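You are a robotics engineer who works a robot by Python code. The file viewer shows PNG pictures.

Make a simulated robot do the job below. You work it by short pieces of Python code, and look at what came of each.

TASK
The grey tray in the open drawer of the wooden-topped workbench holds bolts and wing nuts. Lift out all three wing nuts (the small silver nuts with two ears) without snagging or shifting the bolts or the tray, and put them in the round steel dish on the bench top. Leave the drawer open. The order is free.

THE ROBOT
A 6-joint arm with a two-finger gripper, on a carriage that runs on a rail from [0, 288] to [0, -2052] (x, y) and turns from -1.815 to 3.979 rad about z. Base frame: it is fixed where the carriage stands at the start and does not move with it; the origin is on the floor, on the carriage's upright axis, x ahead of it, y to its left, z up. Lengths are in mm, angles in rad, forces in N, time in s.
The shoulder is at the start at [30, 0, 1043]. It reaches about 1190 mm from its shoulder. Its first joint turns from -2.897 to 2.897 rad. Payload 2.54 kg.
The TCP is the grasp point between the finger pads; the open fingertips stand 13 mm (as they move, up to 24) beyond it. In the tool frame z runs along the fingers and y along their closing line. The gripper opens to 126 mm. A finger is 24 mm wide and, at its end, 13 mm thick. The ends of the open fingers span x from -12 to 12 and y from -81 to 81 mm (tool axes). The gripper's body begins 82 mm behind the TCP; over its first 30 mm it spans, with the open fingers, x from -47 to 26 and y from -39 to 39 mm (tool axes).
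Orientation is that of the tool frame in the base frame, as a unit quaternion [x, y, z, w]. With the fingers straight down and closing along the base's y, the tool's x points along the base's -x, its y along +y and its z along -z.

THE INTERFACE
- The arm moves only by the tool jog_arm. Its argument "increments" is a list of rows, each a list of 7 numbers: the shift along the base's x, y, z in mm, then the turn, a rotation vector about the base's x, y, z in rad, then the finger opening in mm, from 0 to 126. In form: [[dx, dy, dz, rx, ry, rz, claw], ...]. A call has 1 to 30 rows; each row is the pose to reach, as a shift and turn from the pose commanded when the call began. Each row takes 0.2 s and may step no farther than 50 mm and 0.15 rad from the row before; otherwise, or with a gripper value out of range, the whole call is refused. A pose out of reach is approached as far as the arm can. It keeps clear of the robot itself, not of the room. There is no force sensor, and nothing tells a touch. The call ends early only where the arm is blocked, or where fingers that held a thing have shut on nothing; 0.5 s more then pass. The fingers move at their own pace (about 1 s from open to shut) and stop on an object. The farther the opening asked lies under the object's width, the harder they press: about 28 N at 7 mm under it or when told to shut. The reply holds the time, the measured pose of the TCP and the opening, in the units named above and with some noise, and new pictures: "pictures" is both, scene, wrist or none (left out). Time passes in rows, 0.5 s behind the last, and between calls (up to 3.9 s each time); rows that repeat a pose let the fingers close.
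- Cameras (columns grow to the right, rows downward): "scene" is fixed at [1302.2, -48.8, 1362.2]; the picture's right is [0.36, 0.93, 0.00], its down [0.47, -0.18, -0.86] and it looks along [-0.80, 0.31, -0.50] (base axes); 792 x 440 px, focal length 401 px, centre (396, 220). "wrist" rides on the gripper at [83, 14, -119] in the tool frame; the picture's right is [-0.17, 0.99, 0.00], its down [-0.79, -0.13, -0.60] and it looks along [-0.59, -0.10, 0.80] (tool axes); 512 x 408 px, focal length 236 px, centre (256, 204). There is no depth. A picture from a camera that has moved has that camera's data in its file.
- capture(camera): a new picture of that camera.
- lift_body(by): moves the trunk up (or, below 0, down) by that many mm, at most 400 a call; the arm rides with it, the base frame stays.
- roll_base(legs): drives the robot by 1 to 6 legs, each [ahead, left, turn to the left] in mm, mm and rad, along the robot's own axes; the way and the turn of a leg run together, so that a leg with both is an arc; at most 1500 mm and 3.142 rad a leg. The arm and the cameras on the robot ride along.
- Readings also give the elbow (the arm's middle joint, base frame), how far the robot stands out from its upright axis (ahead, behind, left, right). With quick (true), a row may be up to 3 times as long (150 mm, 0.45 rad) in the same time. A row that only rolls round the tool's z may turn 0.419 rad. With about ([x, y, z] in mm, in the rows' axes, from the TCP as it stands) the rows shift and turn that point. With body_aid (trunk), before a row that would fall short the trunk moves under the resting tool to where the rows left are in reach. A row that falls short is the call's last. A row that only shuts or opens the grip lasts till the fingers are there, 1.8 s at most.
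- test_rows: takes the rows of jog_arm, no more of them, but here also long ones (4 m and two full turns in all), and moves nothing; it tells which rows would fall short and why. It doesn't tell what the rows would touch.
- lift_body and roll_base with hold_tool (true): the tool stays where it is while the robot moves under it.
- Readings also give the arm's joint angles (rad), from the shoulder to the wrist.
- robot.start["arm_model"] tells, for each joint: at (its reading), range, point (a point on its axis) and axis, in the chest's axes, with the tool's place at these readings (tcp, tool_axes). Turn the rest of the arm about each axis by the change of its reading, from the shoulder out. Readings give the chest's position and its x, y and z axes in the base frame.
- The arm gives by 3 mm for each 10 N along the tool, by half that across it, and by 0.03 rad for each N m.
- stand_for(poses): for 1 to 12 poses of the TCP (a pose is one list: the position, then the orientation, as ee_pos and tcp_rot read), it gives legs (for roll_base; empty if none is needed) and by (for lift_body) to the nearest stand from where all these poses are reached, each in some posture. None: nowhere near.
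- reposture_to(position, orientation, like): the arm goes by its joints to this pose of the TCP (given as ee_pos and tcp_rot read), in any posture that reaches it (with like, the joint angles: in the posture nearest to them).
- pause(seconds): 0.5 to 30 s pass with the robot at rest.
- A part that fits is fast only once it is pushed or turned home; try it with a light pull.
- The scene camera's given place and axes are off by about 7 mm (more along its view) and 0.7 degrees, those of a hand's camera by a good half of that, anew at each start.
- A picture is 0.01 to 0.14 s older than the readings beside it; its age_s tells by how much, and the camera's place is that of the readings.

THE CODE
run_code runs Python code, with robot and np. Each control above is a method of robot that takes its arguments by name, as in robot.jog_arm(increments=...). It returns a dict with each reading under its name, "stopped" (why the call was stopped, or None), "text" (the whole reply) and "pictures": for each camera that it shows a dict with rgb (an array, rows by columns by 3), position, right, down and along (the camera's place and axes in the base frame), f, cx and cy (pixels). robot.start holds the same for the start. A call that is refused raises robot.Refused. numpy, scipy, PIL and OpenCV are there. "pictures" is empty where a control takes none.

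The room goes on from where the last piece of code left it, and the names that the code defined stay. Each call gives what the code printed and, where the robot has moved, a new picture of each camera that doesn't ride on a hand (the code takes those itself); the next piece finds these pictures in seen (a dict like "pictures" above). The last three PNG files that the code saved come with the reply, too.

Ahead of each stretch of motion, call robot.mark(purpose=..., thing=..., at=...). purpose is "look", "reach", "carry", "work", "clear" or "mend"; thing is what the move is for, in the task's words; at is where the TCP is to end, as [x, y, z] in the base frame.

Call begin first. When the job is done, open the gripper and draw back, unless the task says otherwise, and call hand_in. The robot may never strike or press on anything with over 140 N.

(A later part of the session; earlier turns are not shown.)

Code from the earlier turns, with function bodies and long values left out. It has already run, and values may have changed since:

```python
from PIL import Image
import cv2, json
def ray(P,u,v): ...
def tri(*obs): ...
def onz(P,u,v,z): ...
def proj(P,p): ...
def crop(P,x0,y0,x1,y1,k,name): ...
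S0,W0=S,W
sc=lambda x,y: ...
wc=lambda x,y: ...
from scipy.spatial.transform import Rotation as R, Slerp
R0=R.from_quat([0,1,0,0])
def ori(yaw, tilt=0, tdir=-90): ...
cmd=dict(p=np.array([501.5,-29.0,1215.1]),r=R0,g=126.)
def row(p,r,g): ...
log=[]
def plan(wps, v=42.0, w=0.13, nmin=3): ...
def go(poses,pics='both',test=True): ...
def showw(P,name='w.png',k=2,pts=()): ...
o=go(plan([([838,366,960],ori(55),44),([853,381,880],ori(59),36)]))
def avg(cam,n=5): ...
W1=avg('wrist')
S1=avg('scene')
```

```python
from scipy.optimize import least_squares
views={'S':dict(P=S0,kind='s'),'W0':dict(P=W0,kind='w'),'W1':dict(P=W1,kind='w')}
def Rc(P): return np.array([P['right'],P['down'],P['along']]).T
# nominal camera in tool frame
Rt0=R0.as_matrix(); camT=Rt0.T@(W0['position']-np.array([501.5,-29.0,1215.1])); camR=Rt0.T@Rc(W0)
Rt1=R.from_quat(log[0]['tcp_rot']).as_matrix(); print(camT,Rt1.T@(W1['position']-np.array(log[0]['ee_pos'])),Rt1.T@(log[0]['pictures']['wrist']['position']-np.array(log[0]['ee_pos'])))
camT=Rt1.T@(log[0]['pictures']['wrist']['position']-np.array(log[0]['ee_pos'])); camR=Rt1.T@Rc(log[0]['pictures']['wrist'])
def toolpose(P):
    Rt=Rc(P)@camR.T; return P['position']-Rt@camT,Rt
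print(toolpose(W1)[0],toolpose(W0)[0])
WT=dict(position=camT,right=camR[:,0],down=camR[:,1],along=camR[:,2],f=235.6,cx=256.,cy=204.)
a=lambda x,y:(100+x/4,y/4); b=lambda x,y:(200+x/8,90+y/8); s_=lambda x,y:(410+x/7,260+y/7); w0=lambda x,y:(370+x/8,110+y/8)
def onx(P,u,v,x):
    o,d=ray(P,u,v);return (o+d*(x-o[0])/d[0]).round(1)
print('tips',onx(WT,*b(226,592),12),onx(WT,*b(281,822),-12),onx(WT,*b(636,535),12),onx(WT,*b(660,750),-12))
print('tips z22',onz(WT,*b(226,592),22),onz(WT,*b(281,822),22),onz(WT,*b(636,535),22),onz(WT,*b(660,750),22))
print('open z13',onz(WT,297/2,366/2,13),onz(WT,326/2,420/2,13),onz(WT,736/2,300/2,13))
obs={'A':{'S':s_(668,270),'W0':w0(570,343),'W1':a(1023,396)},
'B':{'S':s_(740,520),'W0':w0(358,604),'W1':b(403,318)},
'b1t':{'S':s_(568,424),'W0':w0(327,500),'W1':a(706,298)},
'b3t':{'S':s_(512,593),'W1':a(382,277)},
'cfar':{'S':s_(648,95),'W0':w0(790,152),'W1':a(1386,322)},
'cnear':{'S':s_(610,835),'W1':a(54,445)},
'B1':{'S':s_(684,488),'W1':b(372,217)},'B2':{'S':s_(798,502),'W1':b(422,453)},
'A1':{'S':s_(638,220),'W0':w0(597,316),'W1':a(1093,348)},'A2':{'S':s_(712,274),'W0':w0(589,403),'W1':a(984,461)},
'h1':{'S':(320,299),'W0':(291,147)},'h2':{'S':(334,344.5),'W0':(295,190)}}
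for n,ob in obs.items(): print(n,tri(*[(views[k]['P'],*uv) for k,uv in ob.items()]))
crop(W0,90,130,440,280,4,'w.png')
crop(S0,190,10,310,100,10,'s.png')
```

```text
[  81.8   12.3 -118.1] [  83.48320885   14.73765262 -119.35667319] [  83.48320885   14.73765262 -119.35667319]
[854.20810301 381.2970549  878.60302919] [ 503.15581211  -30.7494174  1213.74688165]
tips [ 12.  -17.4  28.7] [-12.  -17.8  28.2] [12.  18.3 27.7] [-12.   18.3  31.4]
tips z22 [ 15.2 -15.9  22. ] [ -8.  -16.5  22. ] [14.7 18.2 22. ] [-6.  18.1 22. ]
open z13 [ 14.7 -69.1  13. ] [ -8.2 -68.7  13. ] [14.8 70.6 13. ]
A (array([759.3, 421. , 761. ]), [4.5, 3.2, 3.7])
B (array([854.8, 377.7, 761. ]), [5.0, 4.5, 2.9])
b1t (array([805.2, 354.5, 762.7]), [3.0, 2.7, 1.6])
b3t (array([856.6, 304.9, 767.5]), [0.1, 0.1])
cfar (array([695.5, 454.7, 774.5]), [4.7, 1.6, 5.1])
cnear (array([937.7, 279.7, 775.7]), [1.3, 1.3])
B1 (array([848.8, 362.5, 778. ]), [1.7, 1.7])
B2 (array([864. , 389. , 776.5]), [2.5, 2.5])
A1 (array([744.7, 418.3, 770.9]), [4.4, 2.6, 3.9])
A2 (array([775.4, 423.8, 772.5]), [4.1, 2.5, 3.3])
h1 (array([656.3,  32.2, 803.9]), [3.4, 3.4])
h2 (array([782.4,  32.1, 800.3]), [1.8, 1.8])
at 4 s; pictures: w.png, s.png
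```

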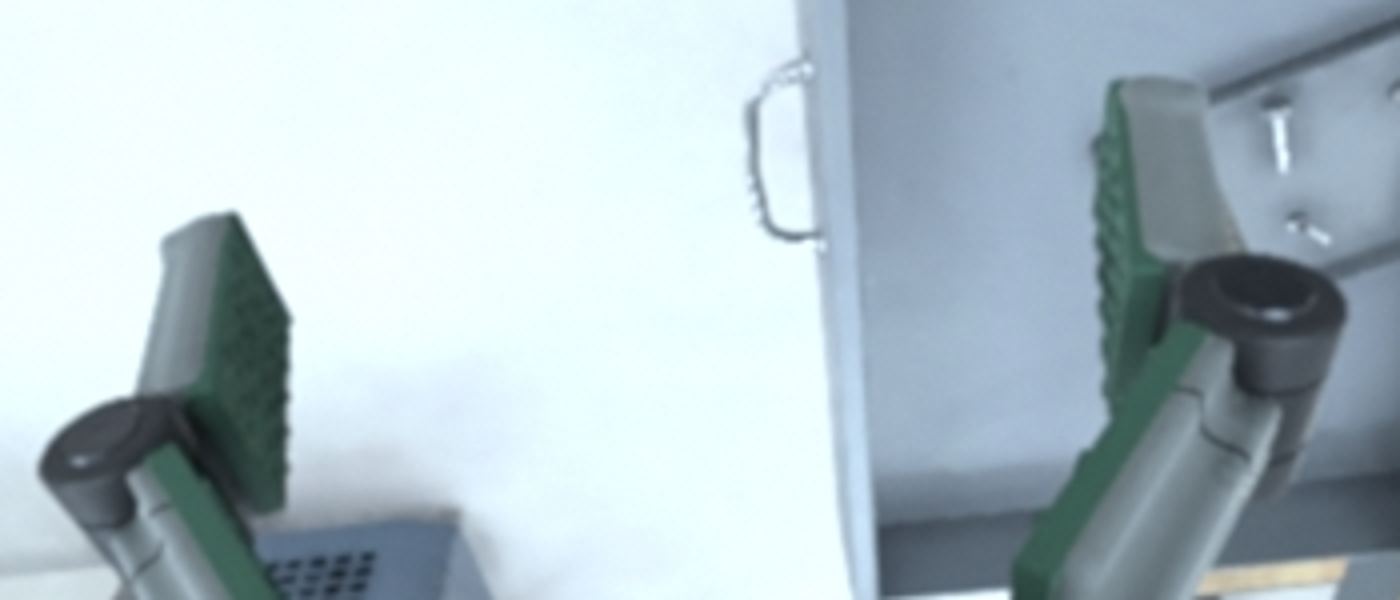

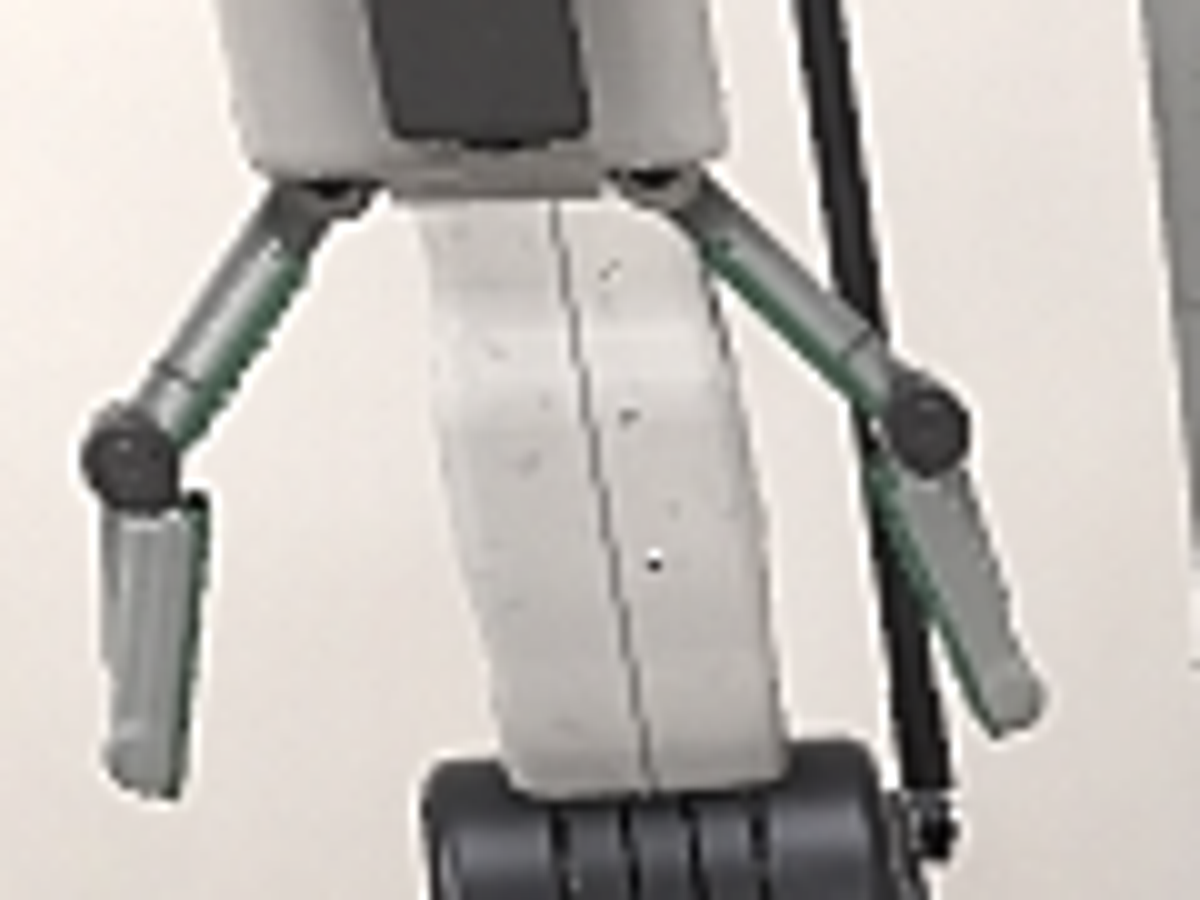

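```python
views['W0']['tp']=(np.array([502.3,-29.9,1214.6]),toolpose(W0)[1]); views['W1']['tp']=toolpose(W1)
def mk(pos,Rm,P): return dict(position=pos,right=Rm[:,0],down=Rm[:,1],along=Rm[:,2],f=P['f'],cx=P['cx'],cy=P['cy'],rgb=P.get('rgb'))
def wcam(x,tp,P,d=np.zeros(6)):
    p,Rt=tp; Rt=R.from_rotvec(d[3:]).as_matrix()@Rt
    return mk(p+d[:3]+Rt@(camT+x[:3]),Rt@R.from_rotvec(x[3:6]).as_matrix()@camR,P)
def scam(x,P=S0): return mk(S0['position']+x[6:9],R.from_rotvec(x[9:12]).as_matrix()@Rc(S0),P)
def BA(show=True):
    global X,PT,CAM
    names=list(obs); wv=[k for k in views if k!='S']
    p0=np.concatenate([tri(*[(views[k]['P'],*uv) for k,uv in obs[n].items()])[0] for n in names])
    x0=np.r_[np.zeros(12),69,17.5,23.3,np.zeros(6*len(wv)),p0]; o_=15+6*len(wv)
    def cams(x):
        C={'S':scam(x)}
        for i,k in enumerate(wv): C[k]=wcam(x,views[k]['tp'],views[k]['P'],x[15+6*i:21+6*i])
        return C
    def res(x):
        C=cams(x); r=[x[:3]/2.5,x[3:6]/0.005,x[6:9]/6,x[9:12]/0.009,[(x[12]-68.5)/2,(x[13]-17.5)/1,(x[14]-23.3)/0.8]]
        for i,k in enumerate(wv): r+= [x[15+6*i:18+6*i]/0.7,x[18+6*i:21+6*i]/0.002]
        for i,n in enumerate(names):
            for k,uv in obs[n].items(): r.append((proj(C[k],x[o_+3*i:o_+3*i+3])-uv)/(0.4 if len(n)==1 else 1.0))
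        T=wcam(x,(np.zeros(3),np.eye(3)),W0)
        for p,uv in [((11.7,-x[13],x[14]),b(226,592)),((-11.7,-x[13],x[14]),b(281,822)),((11.7,x[13],x[14]),b(636,535)),((11.7,-x[12],13),(90+236/4,130+211/4)),((-11.7,-x[12],13),(90+292/4,130+320/4)),((11.7,x[12],13),(90+1110/4,130+80/4))]:
            r.append((proj(T,p)-uv)/0.8)
        p,Rt=views['W0']['tp']
        for q,uv in [((-11.7,-x[12],13),(207.8,89.8)),((-11.7,x[12],13),(289.7,83.7))]: r.append((proj(C['S'],p+Rt@q)-uv)/0.7)
        p,Rt=views['W1']['tp']
        for q,uv in [((12,-28,21),(460+398/7,190+799/7)),((-12,-28,21),(460+500/7,190+808/7))]: r.append((proj(C['S'],p+Rt@q)-uv)/np.array([0.8,2]))
        return np.concatenate(r)
    s=least_squares(res,x0,loss='soft_l1',x_scale='jac'); X=s.x; CAM=cams(X)
    sd=np.sqrt(np.diag(np.linalg.pinv(s.jac.T@s.jac)))
    PT={n:X[o_+3*i:o_+3*i+3] for i,n in enumerate(names)}
    if show:
        print('cost',s.cost,len(s.fun),'max',np.abs(s.fun).max(),'wrist',X[:3].round(1),X[3:6].round(4),'scene',X[6:9].round(1),X[9:12].round(4),X[12:15].round(1))
        for i,n in enumerate(names): print(n,PT[n].round(1),sd[o_+3*i:o_+3*i+3].round(1))
BA()
for n in 'AB':
    d=PT[n+'2']-PT[n+'1'];print(n,np.degrees(np.arctan2(d[1],d[0])),np.linalg.norm(d),(PT[n+'2']+PT[n+'1'])/2)
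print('hub dia',np.linalg.norm(onz(CAM['W1'],*b(349,320),PT['B'][2])-onz(CAM['W1'],*b(453,312),PT['B'][2])))
for z in (895,900,905): print('edge',z,onz(CAM['W1'],511,212,z),onz(CAM['W1'],352,276,z),onz(CAM['S'],410+85/7,90+418/7,z),onz(CAM['S'],590,260+205/7,z),onz(CAM['W0'],500,110+650/8,z))
```

```text
cost 8.302006618263649 107 max 1.7358100892867014 wrist [-1.2 -0.4 -2.2] [ 0.0006 -0.0036  0.0008] scene [ 8.6 -6.   0.5] [ 0.0018 -0.0032  0.0025] [70.9 17.6 22.9]
A [763.1 422.5 758.7] [1.1 1.3 2.8]
B [859.9 379.1 758. ] [1.  1.  2.5]
b1t [808.4 356.3 757.9] [1.2 1.3 3.7]
b3t [860.6 305.5 758.7] [1.3 1.2 3. ]
cfar [698.7 454.5 772.6] [1.8 2.2 3.4]
cnear [943.8 278.5 769.2] [1.6 1.3 2.3]
B1 [851.9 364.7 769. ] [1.3 1.3 3.3]
B2 [867.4 391.6 768.1] [1.4 1.6 3.2]
A1 [748.2 419.2 768.8] [1.4 1.9 3.7]
A2 [778.7 425.1 770. ] [1.3 2.  3.9]
h1 [662.4  29.5 799.2] [2.4 1.8 3.1]
h2 [790.1  28.8 796.6] [2.6 2.  3.2]
A 10.977615106647114 31.12967811207624 [763.44417642 422.17553577 769.37771316]
B 60.04606627192919 31.09359087153159 [859.63799803 378.12517148 768.54518497]
hub dia 13.601470508735444
edge 895 [744.1 477.7 895. ] [841.1 473.1 895. ] [175.4 479.6 895. ] [919.9 469.3 895. ] [803.1 477.5 895. ]
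edge 900 [746.7 470.1 900. ] [839.1 465.8 900. ] [187.6 473.9 900. ] [924.1 463.7 900. ] [798.7 471.9 900. ]
edge 905 [749.3 462.5 905. ] [837.1 458.4 905. ] [199.7 468.2 905. ] [928.3 458.1 905. ] [794.4 466.3 905. ]
at 4 s; pictures: none, as the robot has not moved
```

```python
robot.mark(purpose='reach',thing='wing nut',at=[860,379,776])
off=np.array([1.0,-0.2,-0.9])  # measured minus commanded
o=go(plan([(np.array([859.8,378.8,802])-off,ori(60),36)],v=30))
W2=avg('wrist');S2=avg('scene')
views['W2']=dict(P=W2,kind='w',tp=toolpose(W2)); print(views['W2']['tp'][0])
C2=wcam(X,views['W2']['tp'],W2)
showw(C2,pts=[PT[n] for n in PT if n[0]!='h'])
crop(W2,200,90,330,220,8,'w2.png')
crop(S2,460,220,590,380,7,'s.png')
```

```text
stopped None t 5.8 cmd [858.8 379.  802.9] ee [861.7, 377.5, 803.0] rot err [ 0.     0.    -0.003] gap 34.3 chest [-0.3, 1.0, 1043.5]
[860.03449422 378.90527224 803.15840127]
at 6 s; pictures: scene, w.png, w2.png, s.png
```

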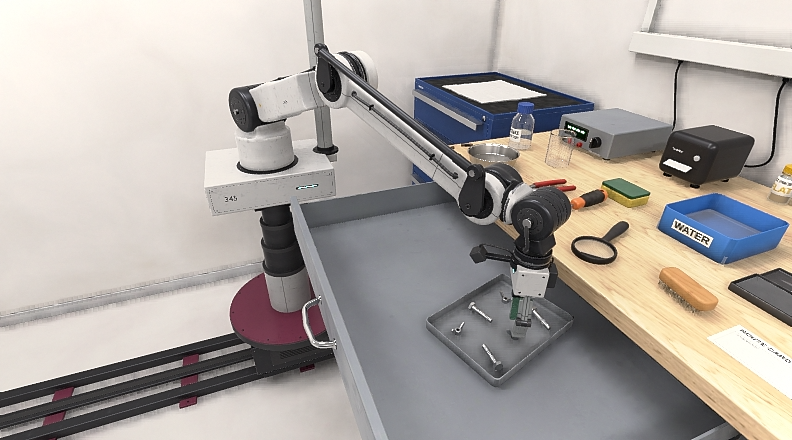

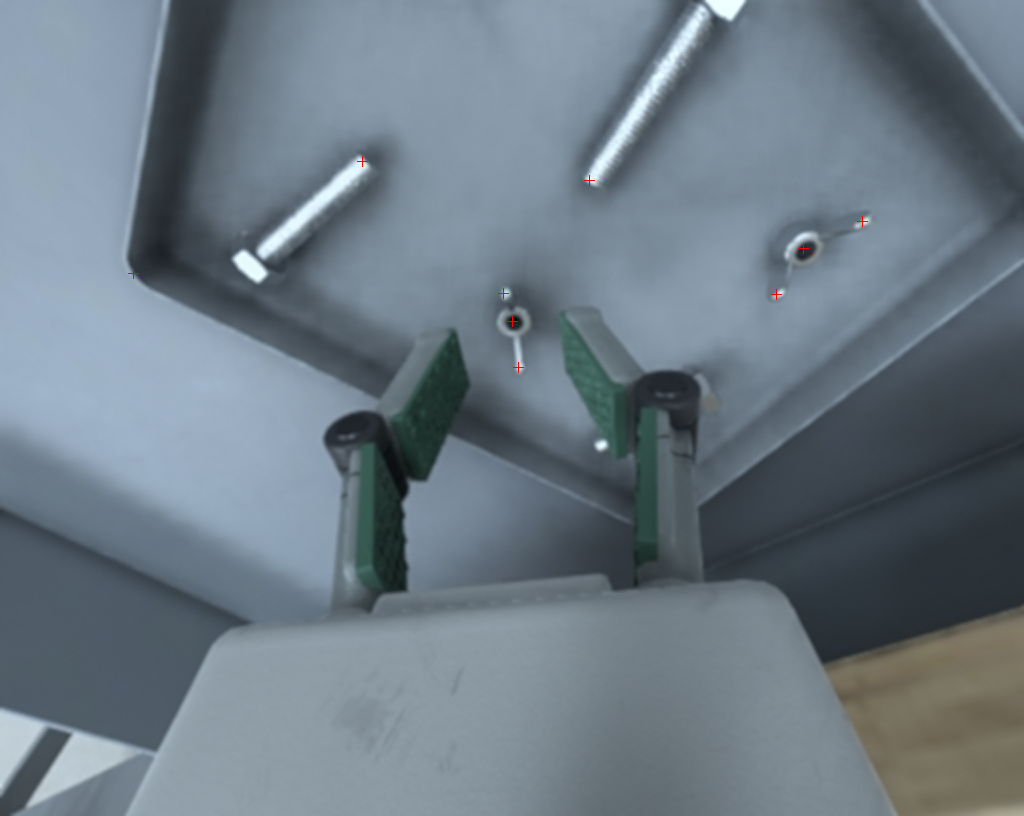

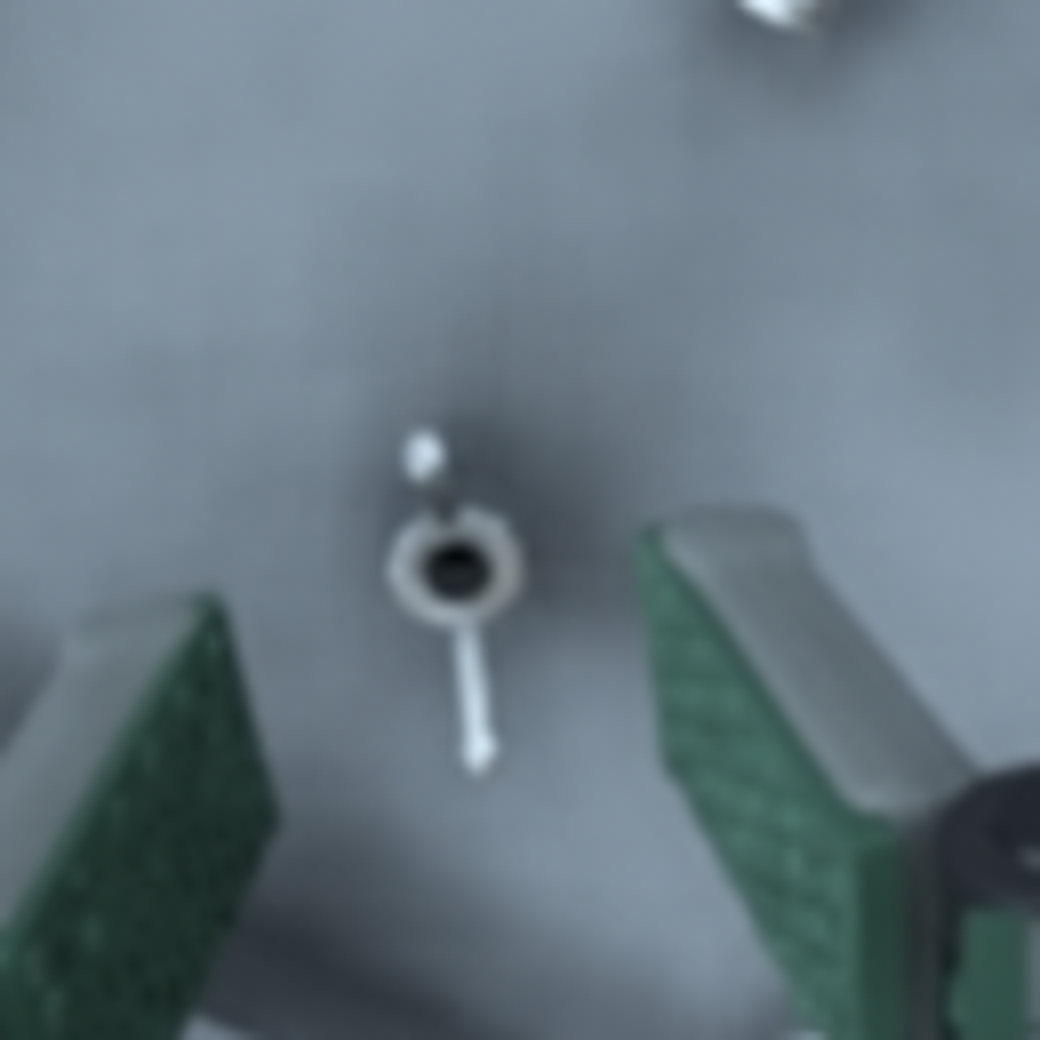

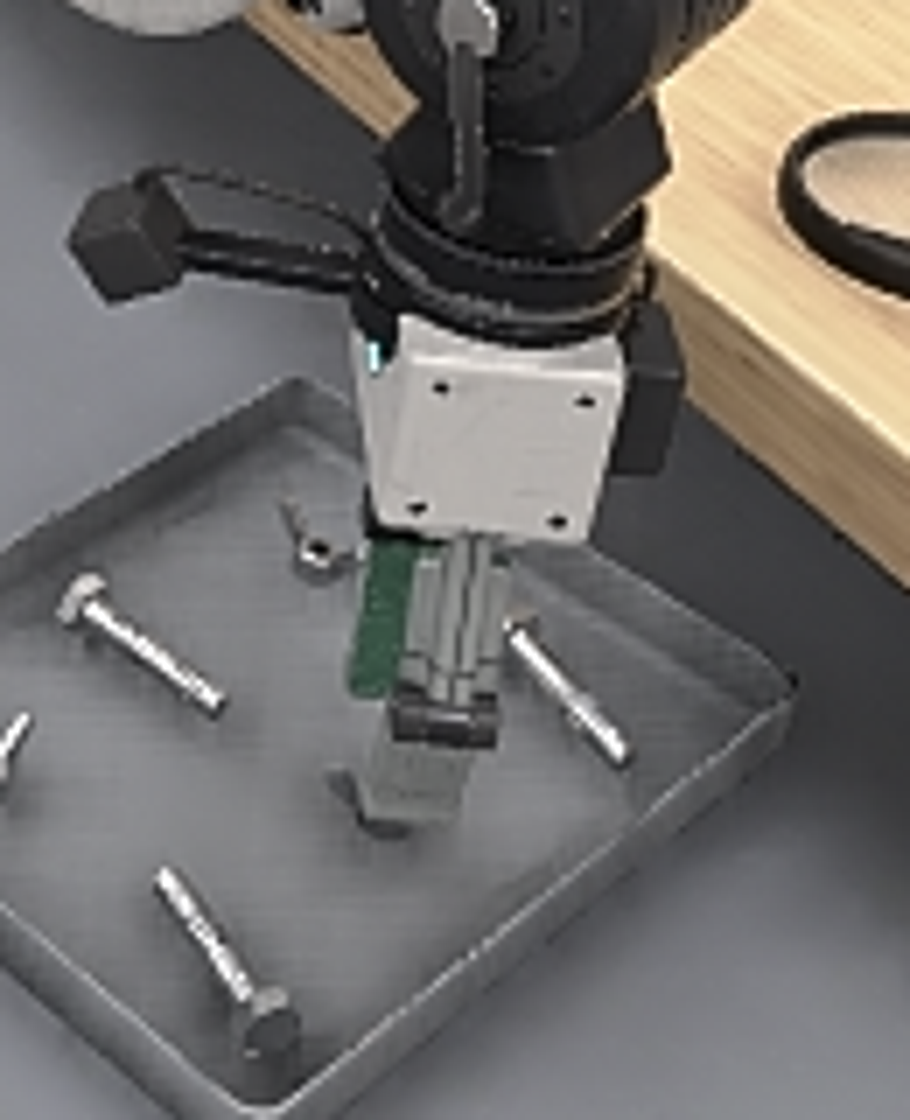

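```python
def dark(P,uv,r=4):
    g=P['rgb'].astype(float).mean(2); u,v=uv
    for _ in range(3):
        ys,xs=np.mgrid[int(v)-8:int(v)+9,int(u)-8:int(u)+9]; m=(xs+.5-u)**2+(ys+.5-v)**2<r*r
        gg=g[ys,xs]; th=gg[m].min()+0.5*(np.percentile(gg[m],90)-gg[m].min()); w=np.clip(th-gg,0,None)*m
        u,v=((xs+.5)*w).sum()/w.sum(),((ys+.5)*w).sum()/w.sum()
    return (u,v)
obs['B']['W2']=b(457,569); obs['A']['W2']=dark(W2,(403,124.5),5); print(obs['A']['W2'],dark(W2,obs['B']['W2'],5),obs['B']['W2'],dark(W1,obs['A']['W1']),obs['A']['W1'])
obs['B1']['W2']=b(424,455); obs['B2']['W2']=b(479,748)
obs['A1']['W2']=(865/2,221/2); obs['A2']['W2']=(779/2,294/2)
obs['b1t']['W2']=(592/2,181/2); obs['b3t']['W2']=(367/2,162/2)
BA()
crop(S1,500,320,535,350,28,'s.png')
crop(W2,370,90,450,165,12,'w.png')
for z in (746,750,754): print(z,'floor far corner',onz(CAM['S'],*s_(645,140),z),onz(CAM['W1'],*a(1318,318),z),onz(CAM['W2'],505,102,z),onz(CAM['W0'],*w0(742,165),z))
```

```text
(np.float64(402.5166961801163), np.float64(125.81697444978498)) (np.float64(257.1686623012161), np.float64(160.88989710009355)) (257.125, 161.125) (np.float64(356.19675090252707), np.float64(99.21480144404332)) (355.75, 99.0)
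cost 9.885205611523286 129 max 1.7717484929617058 wrist [-1.2 -0.6 -2.2] [ 0.0001 -0.0038  0.0004] scene [ 8.5 -6.2  0.1] [ 0.0025 -0.0028  0.0024] [70.8 17.6 22.9]
A [763.2 422.8 759.3] [0.9 1.2 2.2]
B [859.7 379.3 758.2] [0.8 0.9 2. ]
b1t [808.1 356.5 758.1] [0.9 1.1 3.5]
b3t [860.1 306.1 758.3] [1.1 0.9 2.6]
cfar [698.6 454.7 773. ] [1.7 2.1 3.1]
cnear [943.5 278.8 769.2] [1.5 1.2 2.2]
B1 [851.5 364.9 768.8] [1.  1.1 2.8]
B2 [867.1 391.8 768.1] [1.1 1.4 2.7]
A1 [747.8 419.2 769. ] [1.3 1.8 2.9]
A2 [778.3 425.3 770. ] [1.  2.  3.2]
h1 [662.4  29.7 799.4] [2.4 1.7 2.9]
h2 [790.   29.  796.8] [2.5 2.  3.1]
746 floor far corner [691.5 463.7 746. ] [699.  458.5 746. ] [697.3 461.4 746. ] [714.9 468.2 746. ]
750 floor far corner [695.5 460.3 750. ] [700.6 456.3 750. ] [699.8 458.1 750. ] [712.9 465.  750. ]
754 floor far corner [699.5 456.9 754. ] [702.1 454.1 754. ] [702.2 454.8 754. ] [710.9 461.7 754. ]
at 6 s; pictures: s.png, w.png
```

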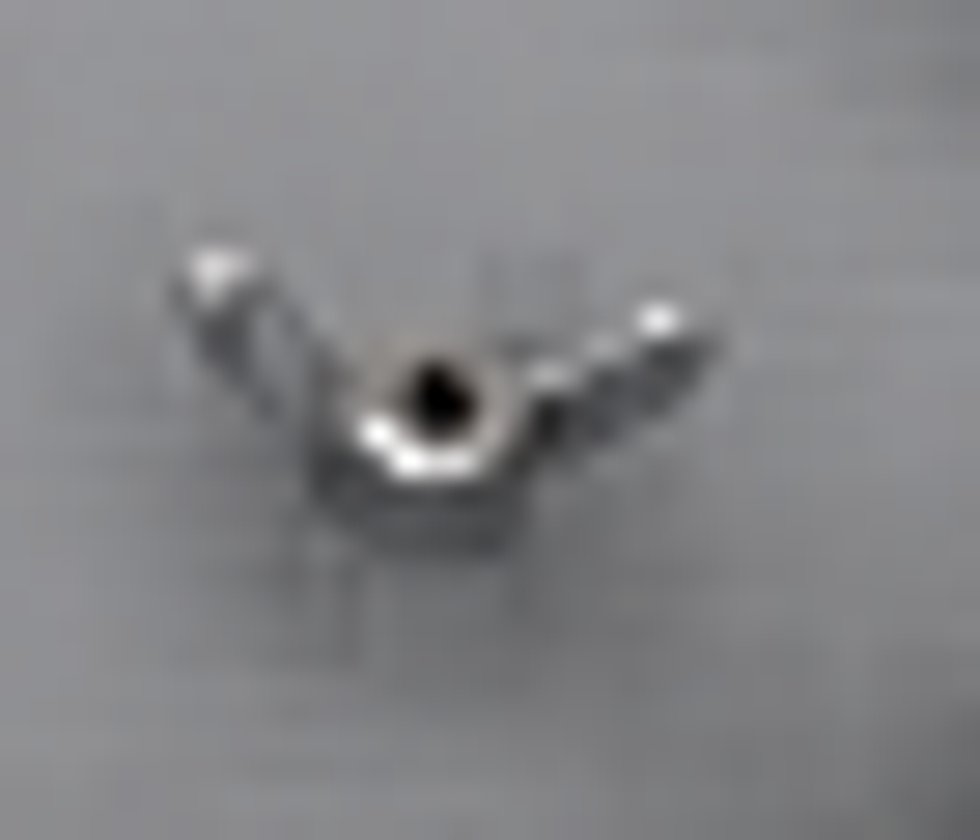

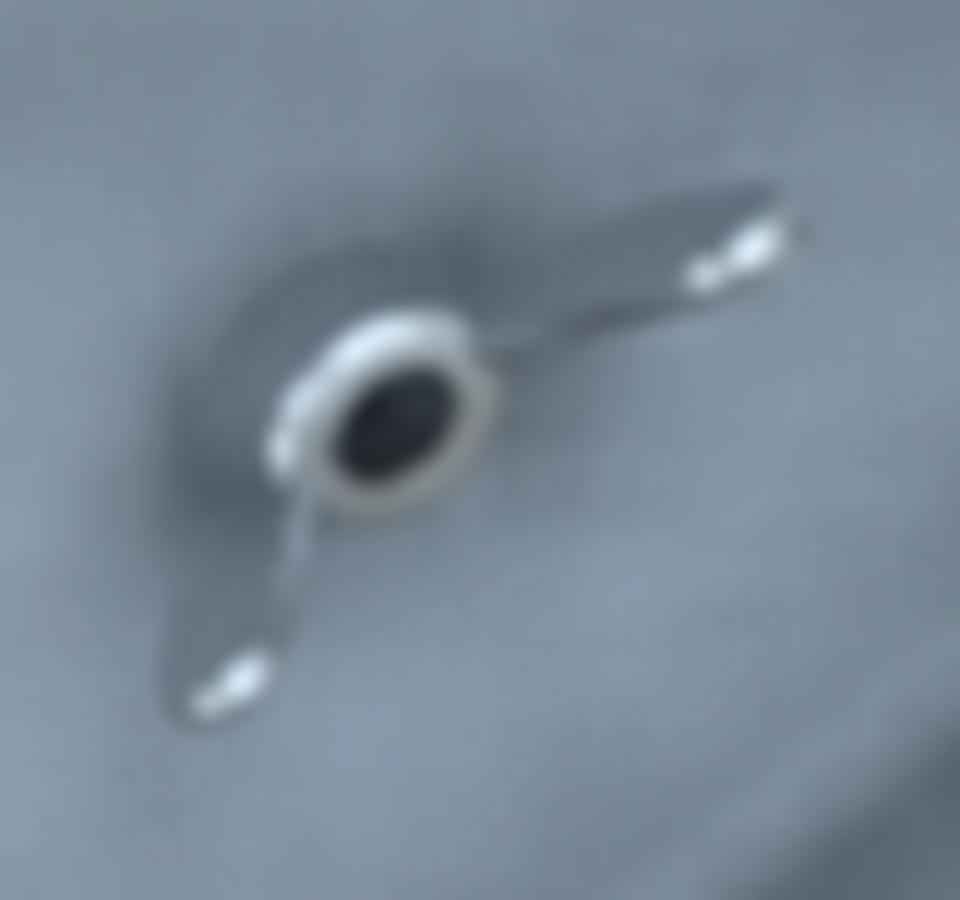

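```python
off=np.array([1.1,0,-0.2])
pB=np.array([859.7,379.2,775.5])-off
ps=plan([(pB,ori(60),30)],v=15)
o=go(ps+[(pB,ori(60),30),(pB,ori(60),5)])
W3=o['pictures']['wrist']
showw(W3); crop(W3,200,120,330,250,8,'w2.png'); crop(o['pictures']['scene'],460,230,590,390,7,'s.png')
```

```text
stopped None t 7.7 cmd [858.6 379.2 775.7] ee [859.4, 378.6, 775.8] rot err [ 0.     0.    -0.003] gap 11.7 chest [-0.4, 1.0, 1043.5]
at 8 s; pictures: scene, w.png, w2.png, s.png
```

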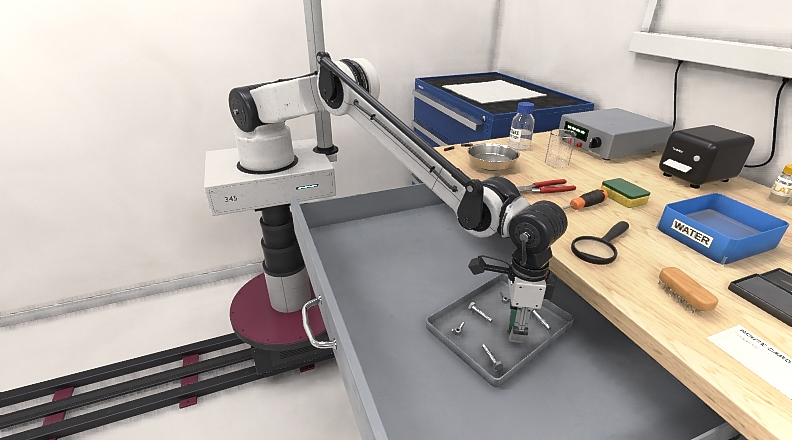

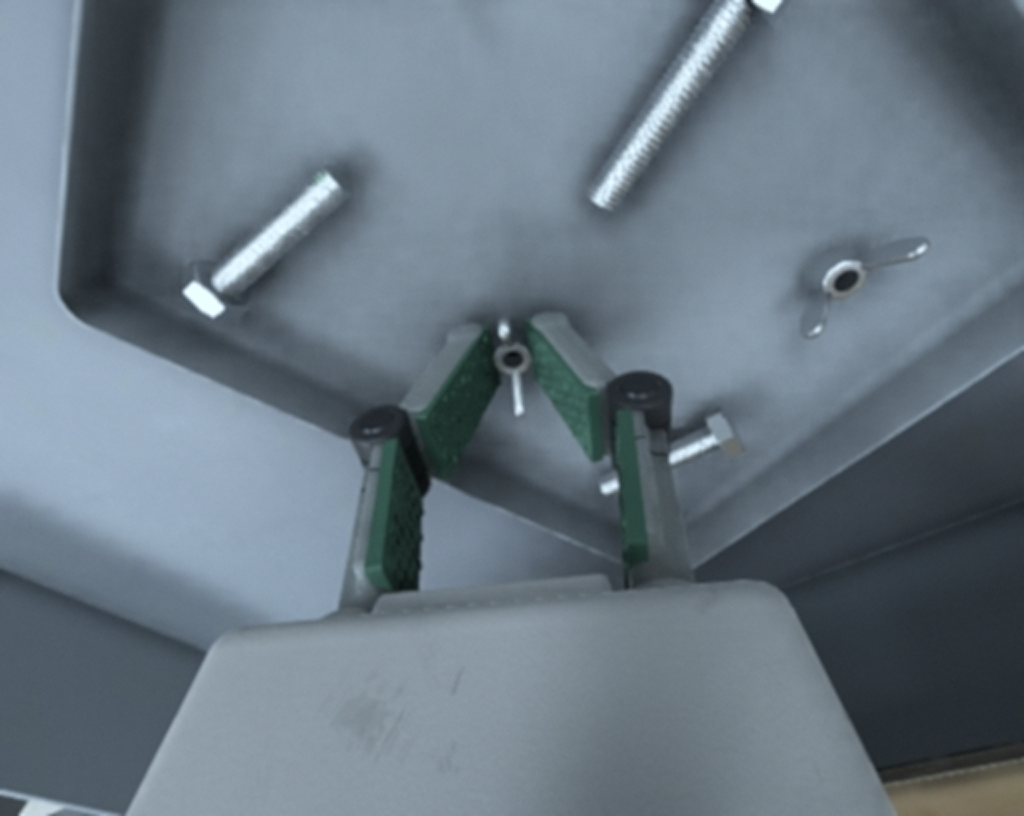

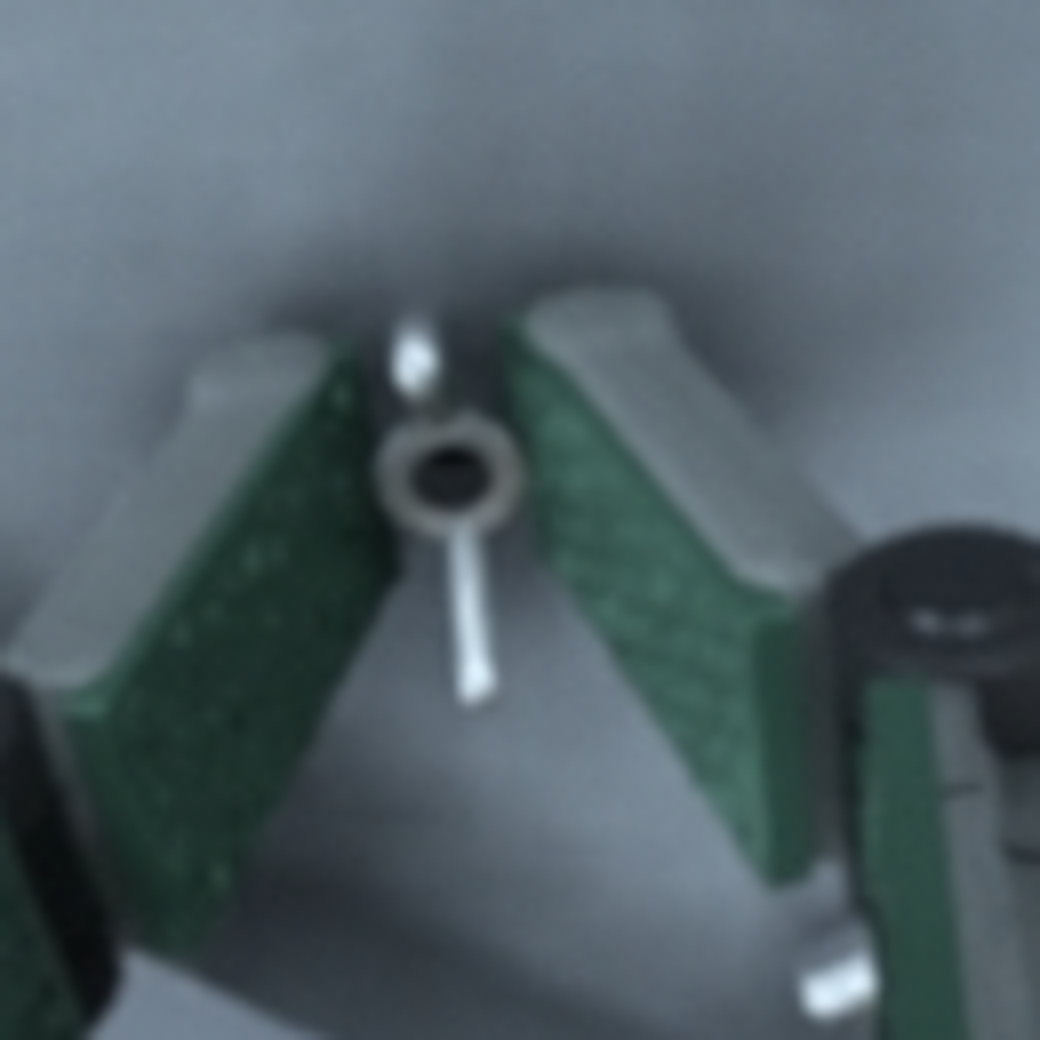

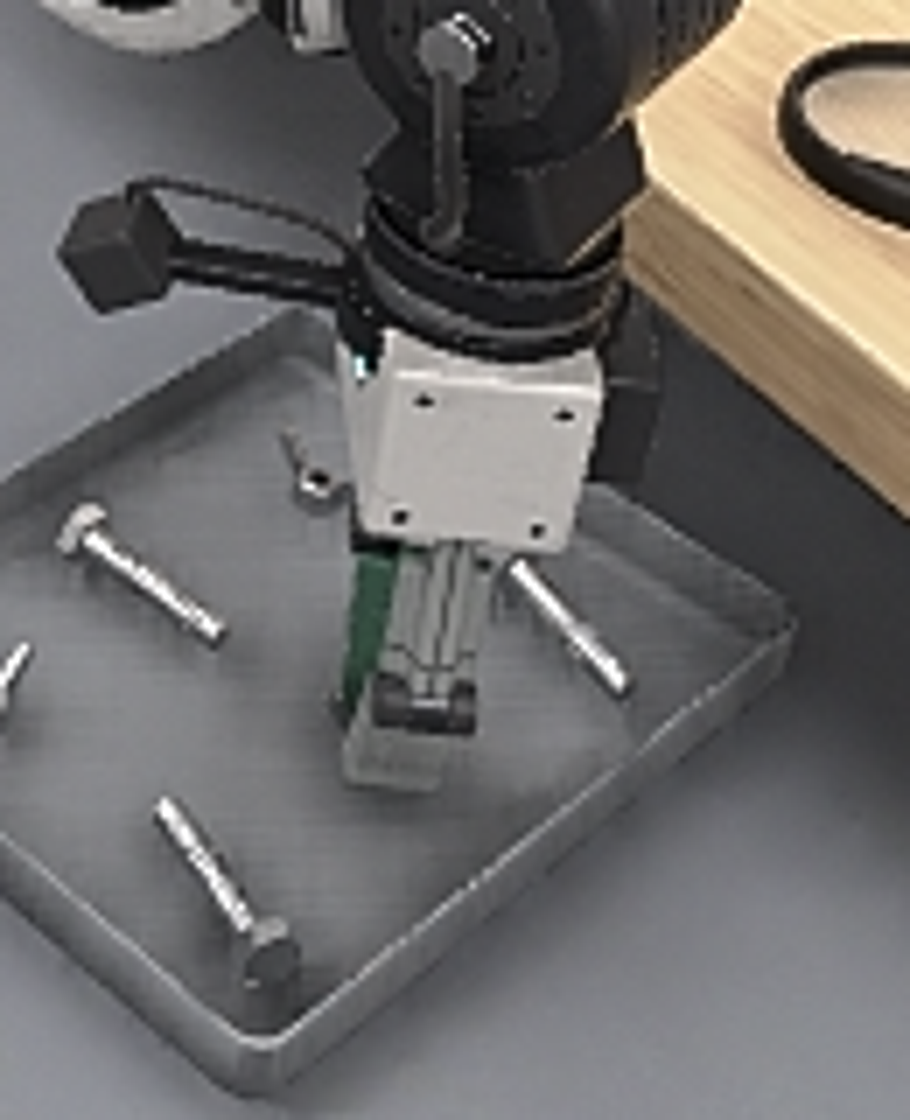

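```python
W3=avg('wrist'); views['W3']=dict(P=W3,kind='w',tp=toolpose(W3)); obs['A']['W3']=dark(W3,(423,140),5)
for z in (930,935,940): print(z,onz(CAM['S'],410+405/7,90+430/7,z),onz(CAM['S'],410+768/7,90+450/7,z),onz(CAM['S'],410+587/7,90+436/7,z))
def smooth(wps,it=3):
    L=[(cmd['p'],cmd['r'],cmd['g'])]+[(np.array(p,float),r,g) for p,r,g in wps]
    def mix(A,B,t): return (A[0]+(B[0]-A[0])*t,R.from_rotvec((B[1]*A[1].inv()).as_rotvec()*t)*A[1],A[2]+(B[2]-A[2])*t)
    for _ in range(it):
        N=[L[0]]
        for i in range(len(L)-1):
            if i>0: N.append(mix(L[i],L[i+1],.25))
            if i<len(L)-2: N.append(mix(L[i],L[i+1],.75))
        L=N+[L[-1]]
    return L[1:]
ps=plan(smooth([([858.6,379.2,900],ori(60),5),([740,390,985],ori(62),5),([500,470,985],ori(72),5),([368,620,980],ori(80),5)]),v=42)
for p,r,g in ps: print(p.round(0),end=' ')
robot.mark(purpose='carry',thing='wing nut',at=[366,622,930])
o=go(ps)
W4=avg('wrist');S4=avg('scene');C4=wcam(X,toolpose(W4),W4)
showw(C4,pts=[[366,622,903]]); crop(S4,430,70,570,190,8,'s.png')
```

```text
930 [321.1 563.1 930. ] [396.2 695.1 930. ] [355.  632.5 930. ]
935 [332.5 556.  935. ] [406.8 686.4 935. ] [366.  624.5 935. ]
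940 [343.9 548.8 940. ] [417.4 677.7 940. ] [377.1 616.6 940. ]
[859. 379. 789.] [859. 379. 817.] [856. 379. 858.] [843. 381. 897.] [817. 383. 929.] [783. 387. 953.] [746. 394. 968.] [707. 403. 978.] [668. 415. 983.] [629. 427. 985.] [590. 441. 985.] [552. 457. 985.] [516. 477. 984.] [482. 501. 984.] [451. 528. 983.] [423. 558. 982.] [395. 589. 981.] [377. 610. 980.] [368. 620. 980.] Traceback (most recent call last):
  File "code14", line 17, in <module>
    o=go(ps)
  File "code7", line 17, in go
    if 'every' not in t['text']: raise RuntimeError(t['text'])
                                 ^^^^^^^^^^^^^^^^^^^^^^^^^^^^^
RuntimeError: would fall short: row 17, 18, 19 (row 17: the arm would meet the robot's body; short by 6.0 mm and 0.0 rad; another posture of the arm reaches the last pose; with body_aid the robot looks for a place from which the rows are in reach)
at 8 s; pictures: scene
```

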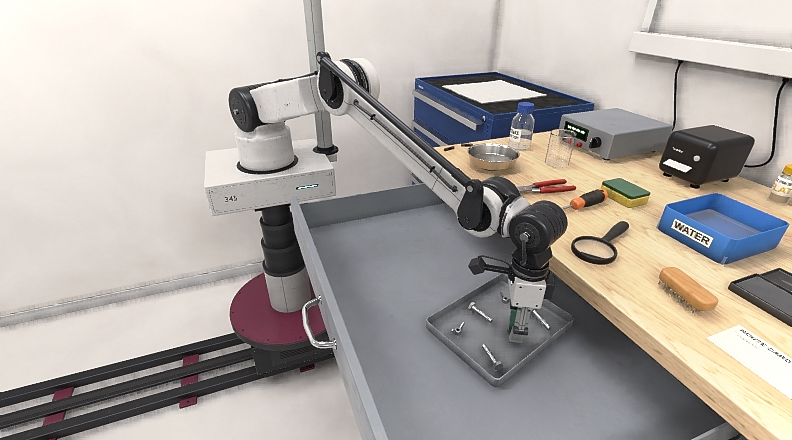

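```python
for zz in (985,980,975,970):
  for mid in ([540,560],[520,620]):
    for end in ([368,622],[385,628]):
      ps=plan(smooth([([858.6,379.2,900],ori(60),5),([760,400,990],ori(62),5),([*mid,zz+3],ori(72),5),([*end,zz],ori(80),5)]),v=42)
      t=robot.test_rows(increments=[row(*q) for q in ps]+[row([*end,930],ori(80),5)]); print(zz,mid,end,len(ps),t['text'][:110])
print(log[-1]['elbow'])
```

```text
985 [540, 560] [368, 622] 19 every row is in reach
985 [540, 560] [385, 628] 19 every row is in reach
985 [520, 620] [368, 622] 19 every row is in reach
985 [520, 620] [385, 628] 19 every row is in reach
980 [540, 560] [368, 622] 19 every row is in reach
980 [540, 560] [385, 628] 19 every row is in reach
980 [520, 620] [368, 622] 19 every row is in reach
980 [520, 620] [385, 628] 19 every row is in reach
975 [540, 560] [368, 622] 19 every row is in reach
975 [540, 560] [385, 628] 19 every row is in reach
975 [520, 620] [368, 622] 19 every row is in reach
975 [520, 620] [385, 628] 19 every row is in reach
970 [540, 560] [368, 622] 19 every row is in reach
970 [540, 560] [385, 628] 19 every row is in reach
970 [520, 620] [368, 622] 19 every row is in reach
970 [520, 620] [385, 628] 19 every row is in reach
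[421.1, 177.5, 1167.0]
at 8 s; pictures: scene
```

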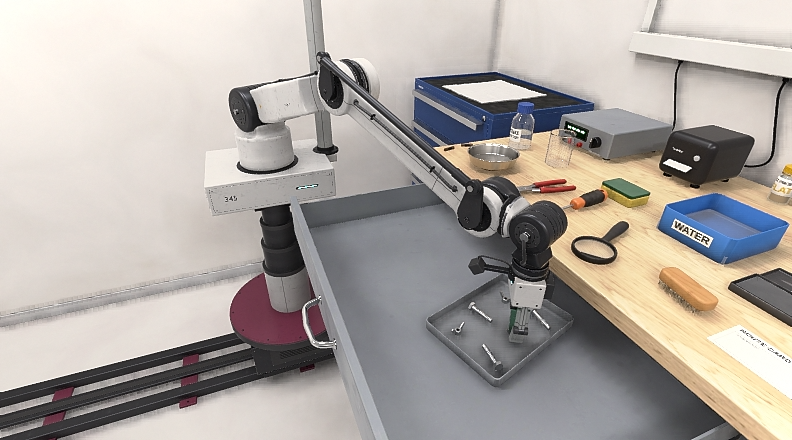

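```python
ps=plan(smooth([([858.6,379.2,900],ori(60),5),([770,400,995],ori(62),5),([540,580,982],ori(72),5),([372,628,976],ori(80),5)]),v=42)
robot.mark(purpose='carry',thing='wing nut',at=[370,630,930])
o=go(ps)
W4=avg('wrist');S4=avg('scene');C4=wcam(X,toolpose(W4),W4)
showw(C4,pts=[[367,623,903]]); crop(S4,430,70,570,190,8,'s.png')
```

```text
stopped None t 12.1 cmd [372. 628. 976.] ee [372.1, 627.0, 976.0] rot err [0.    0.003 0.003] gap 11.7 chest [-0.4, 1.0, 1043.5]
at 12 s; pictures: scene, w.png, s.png
```

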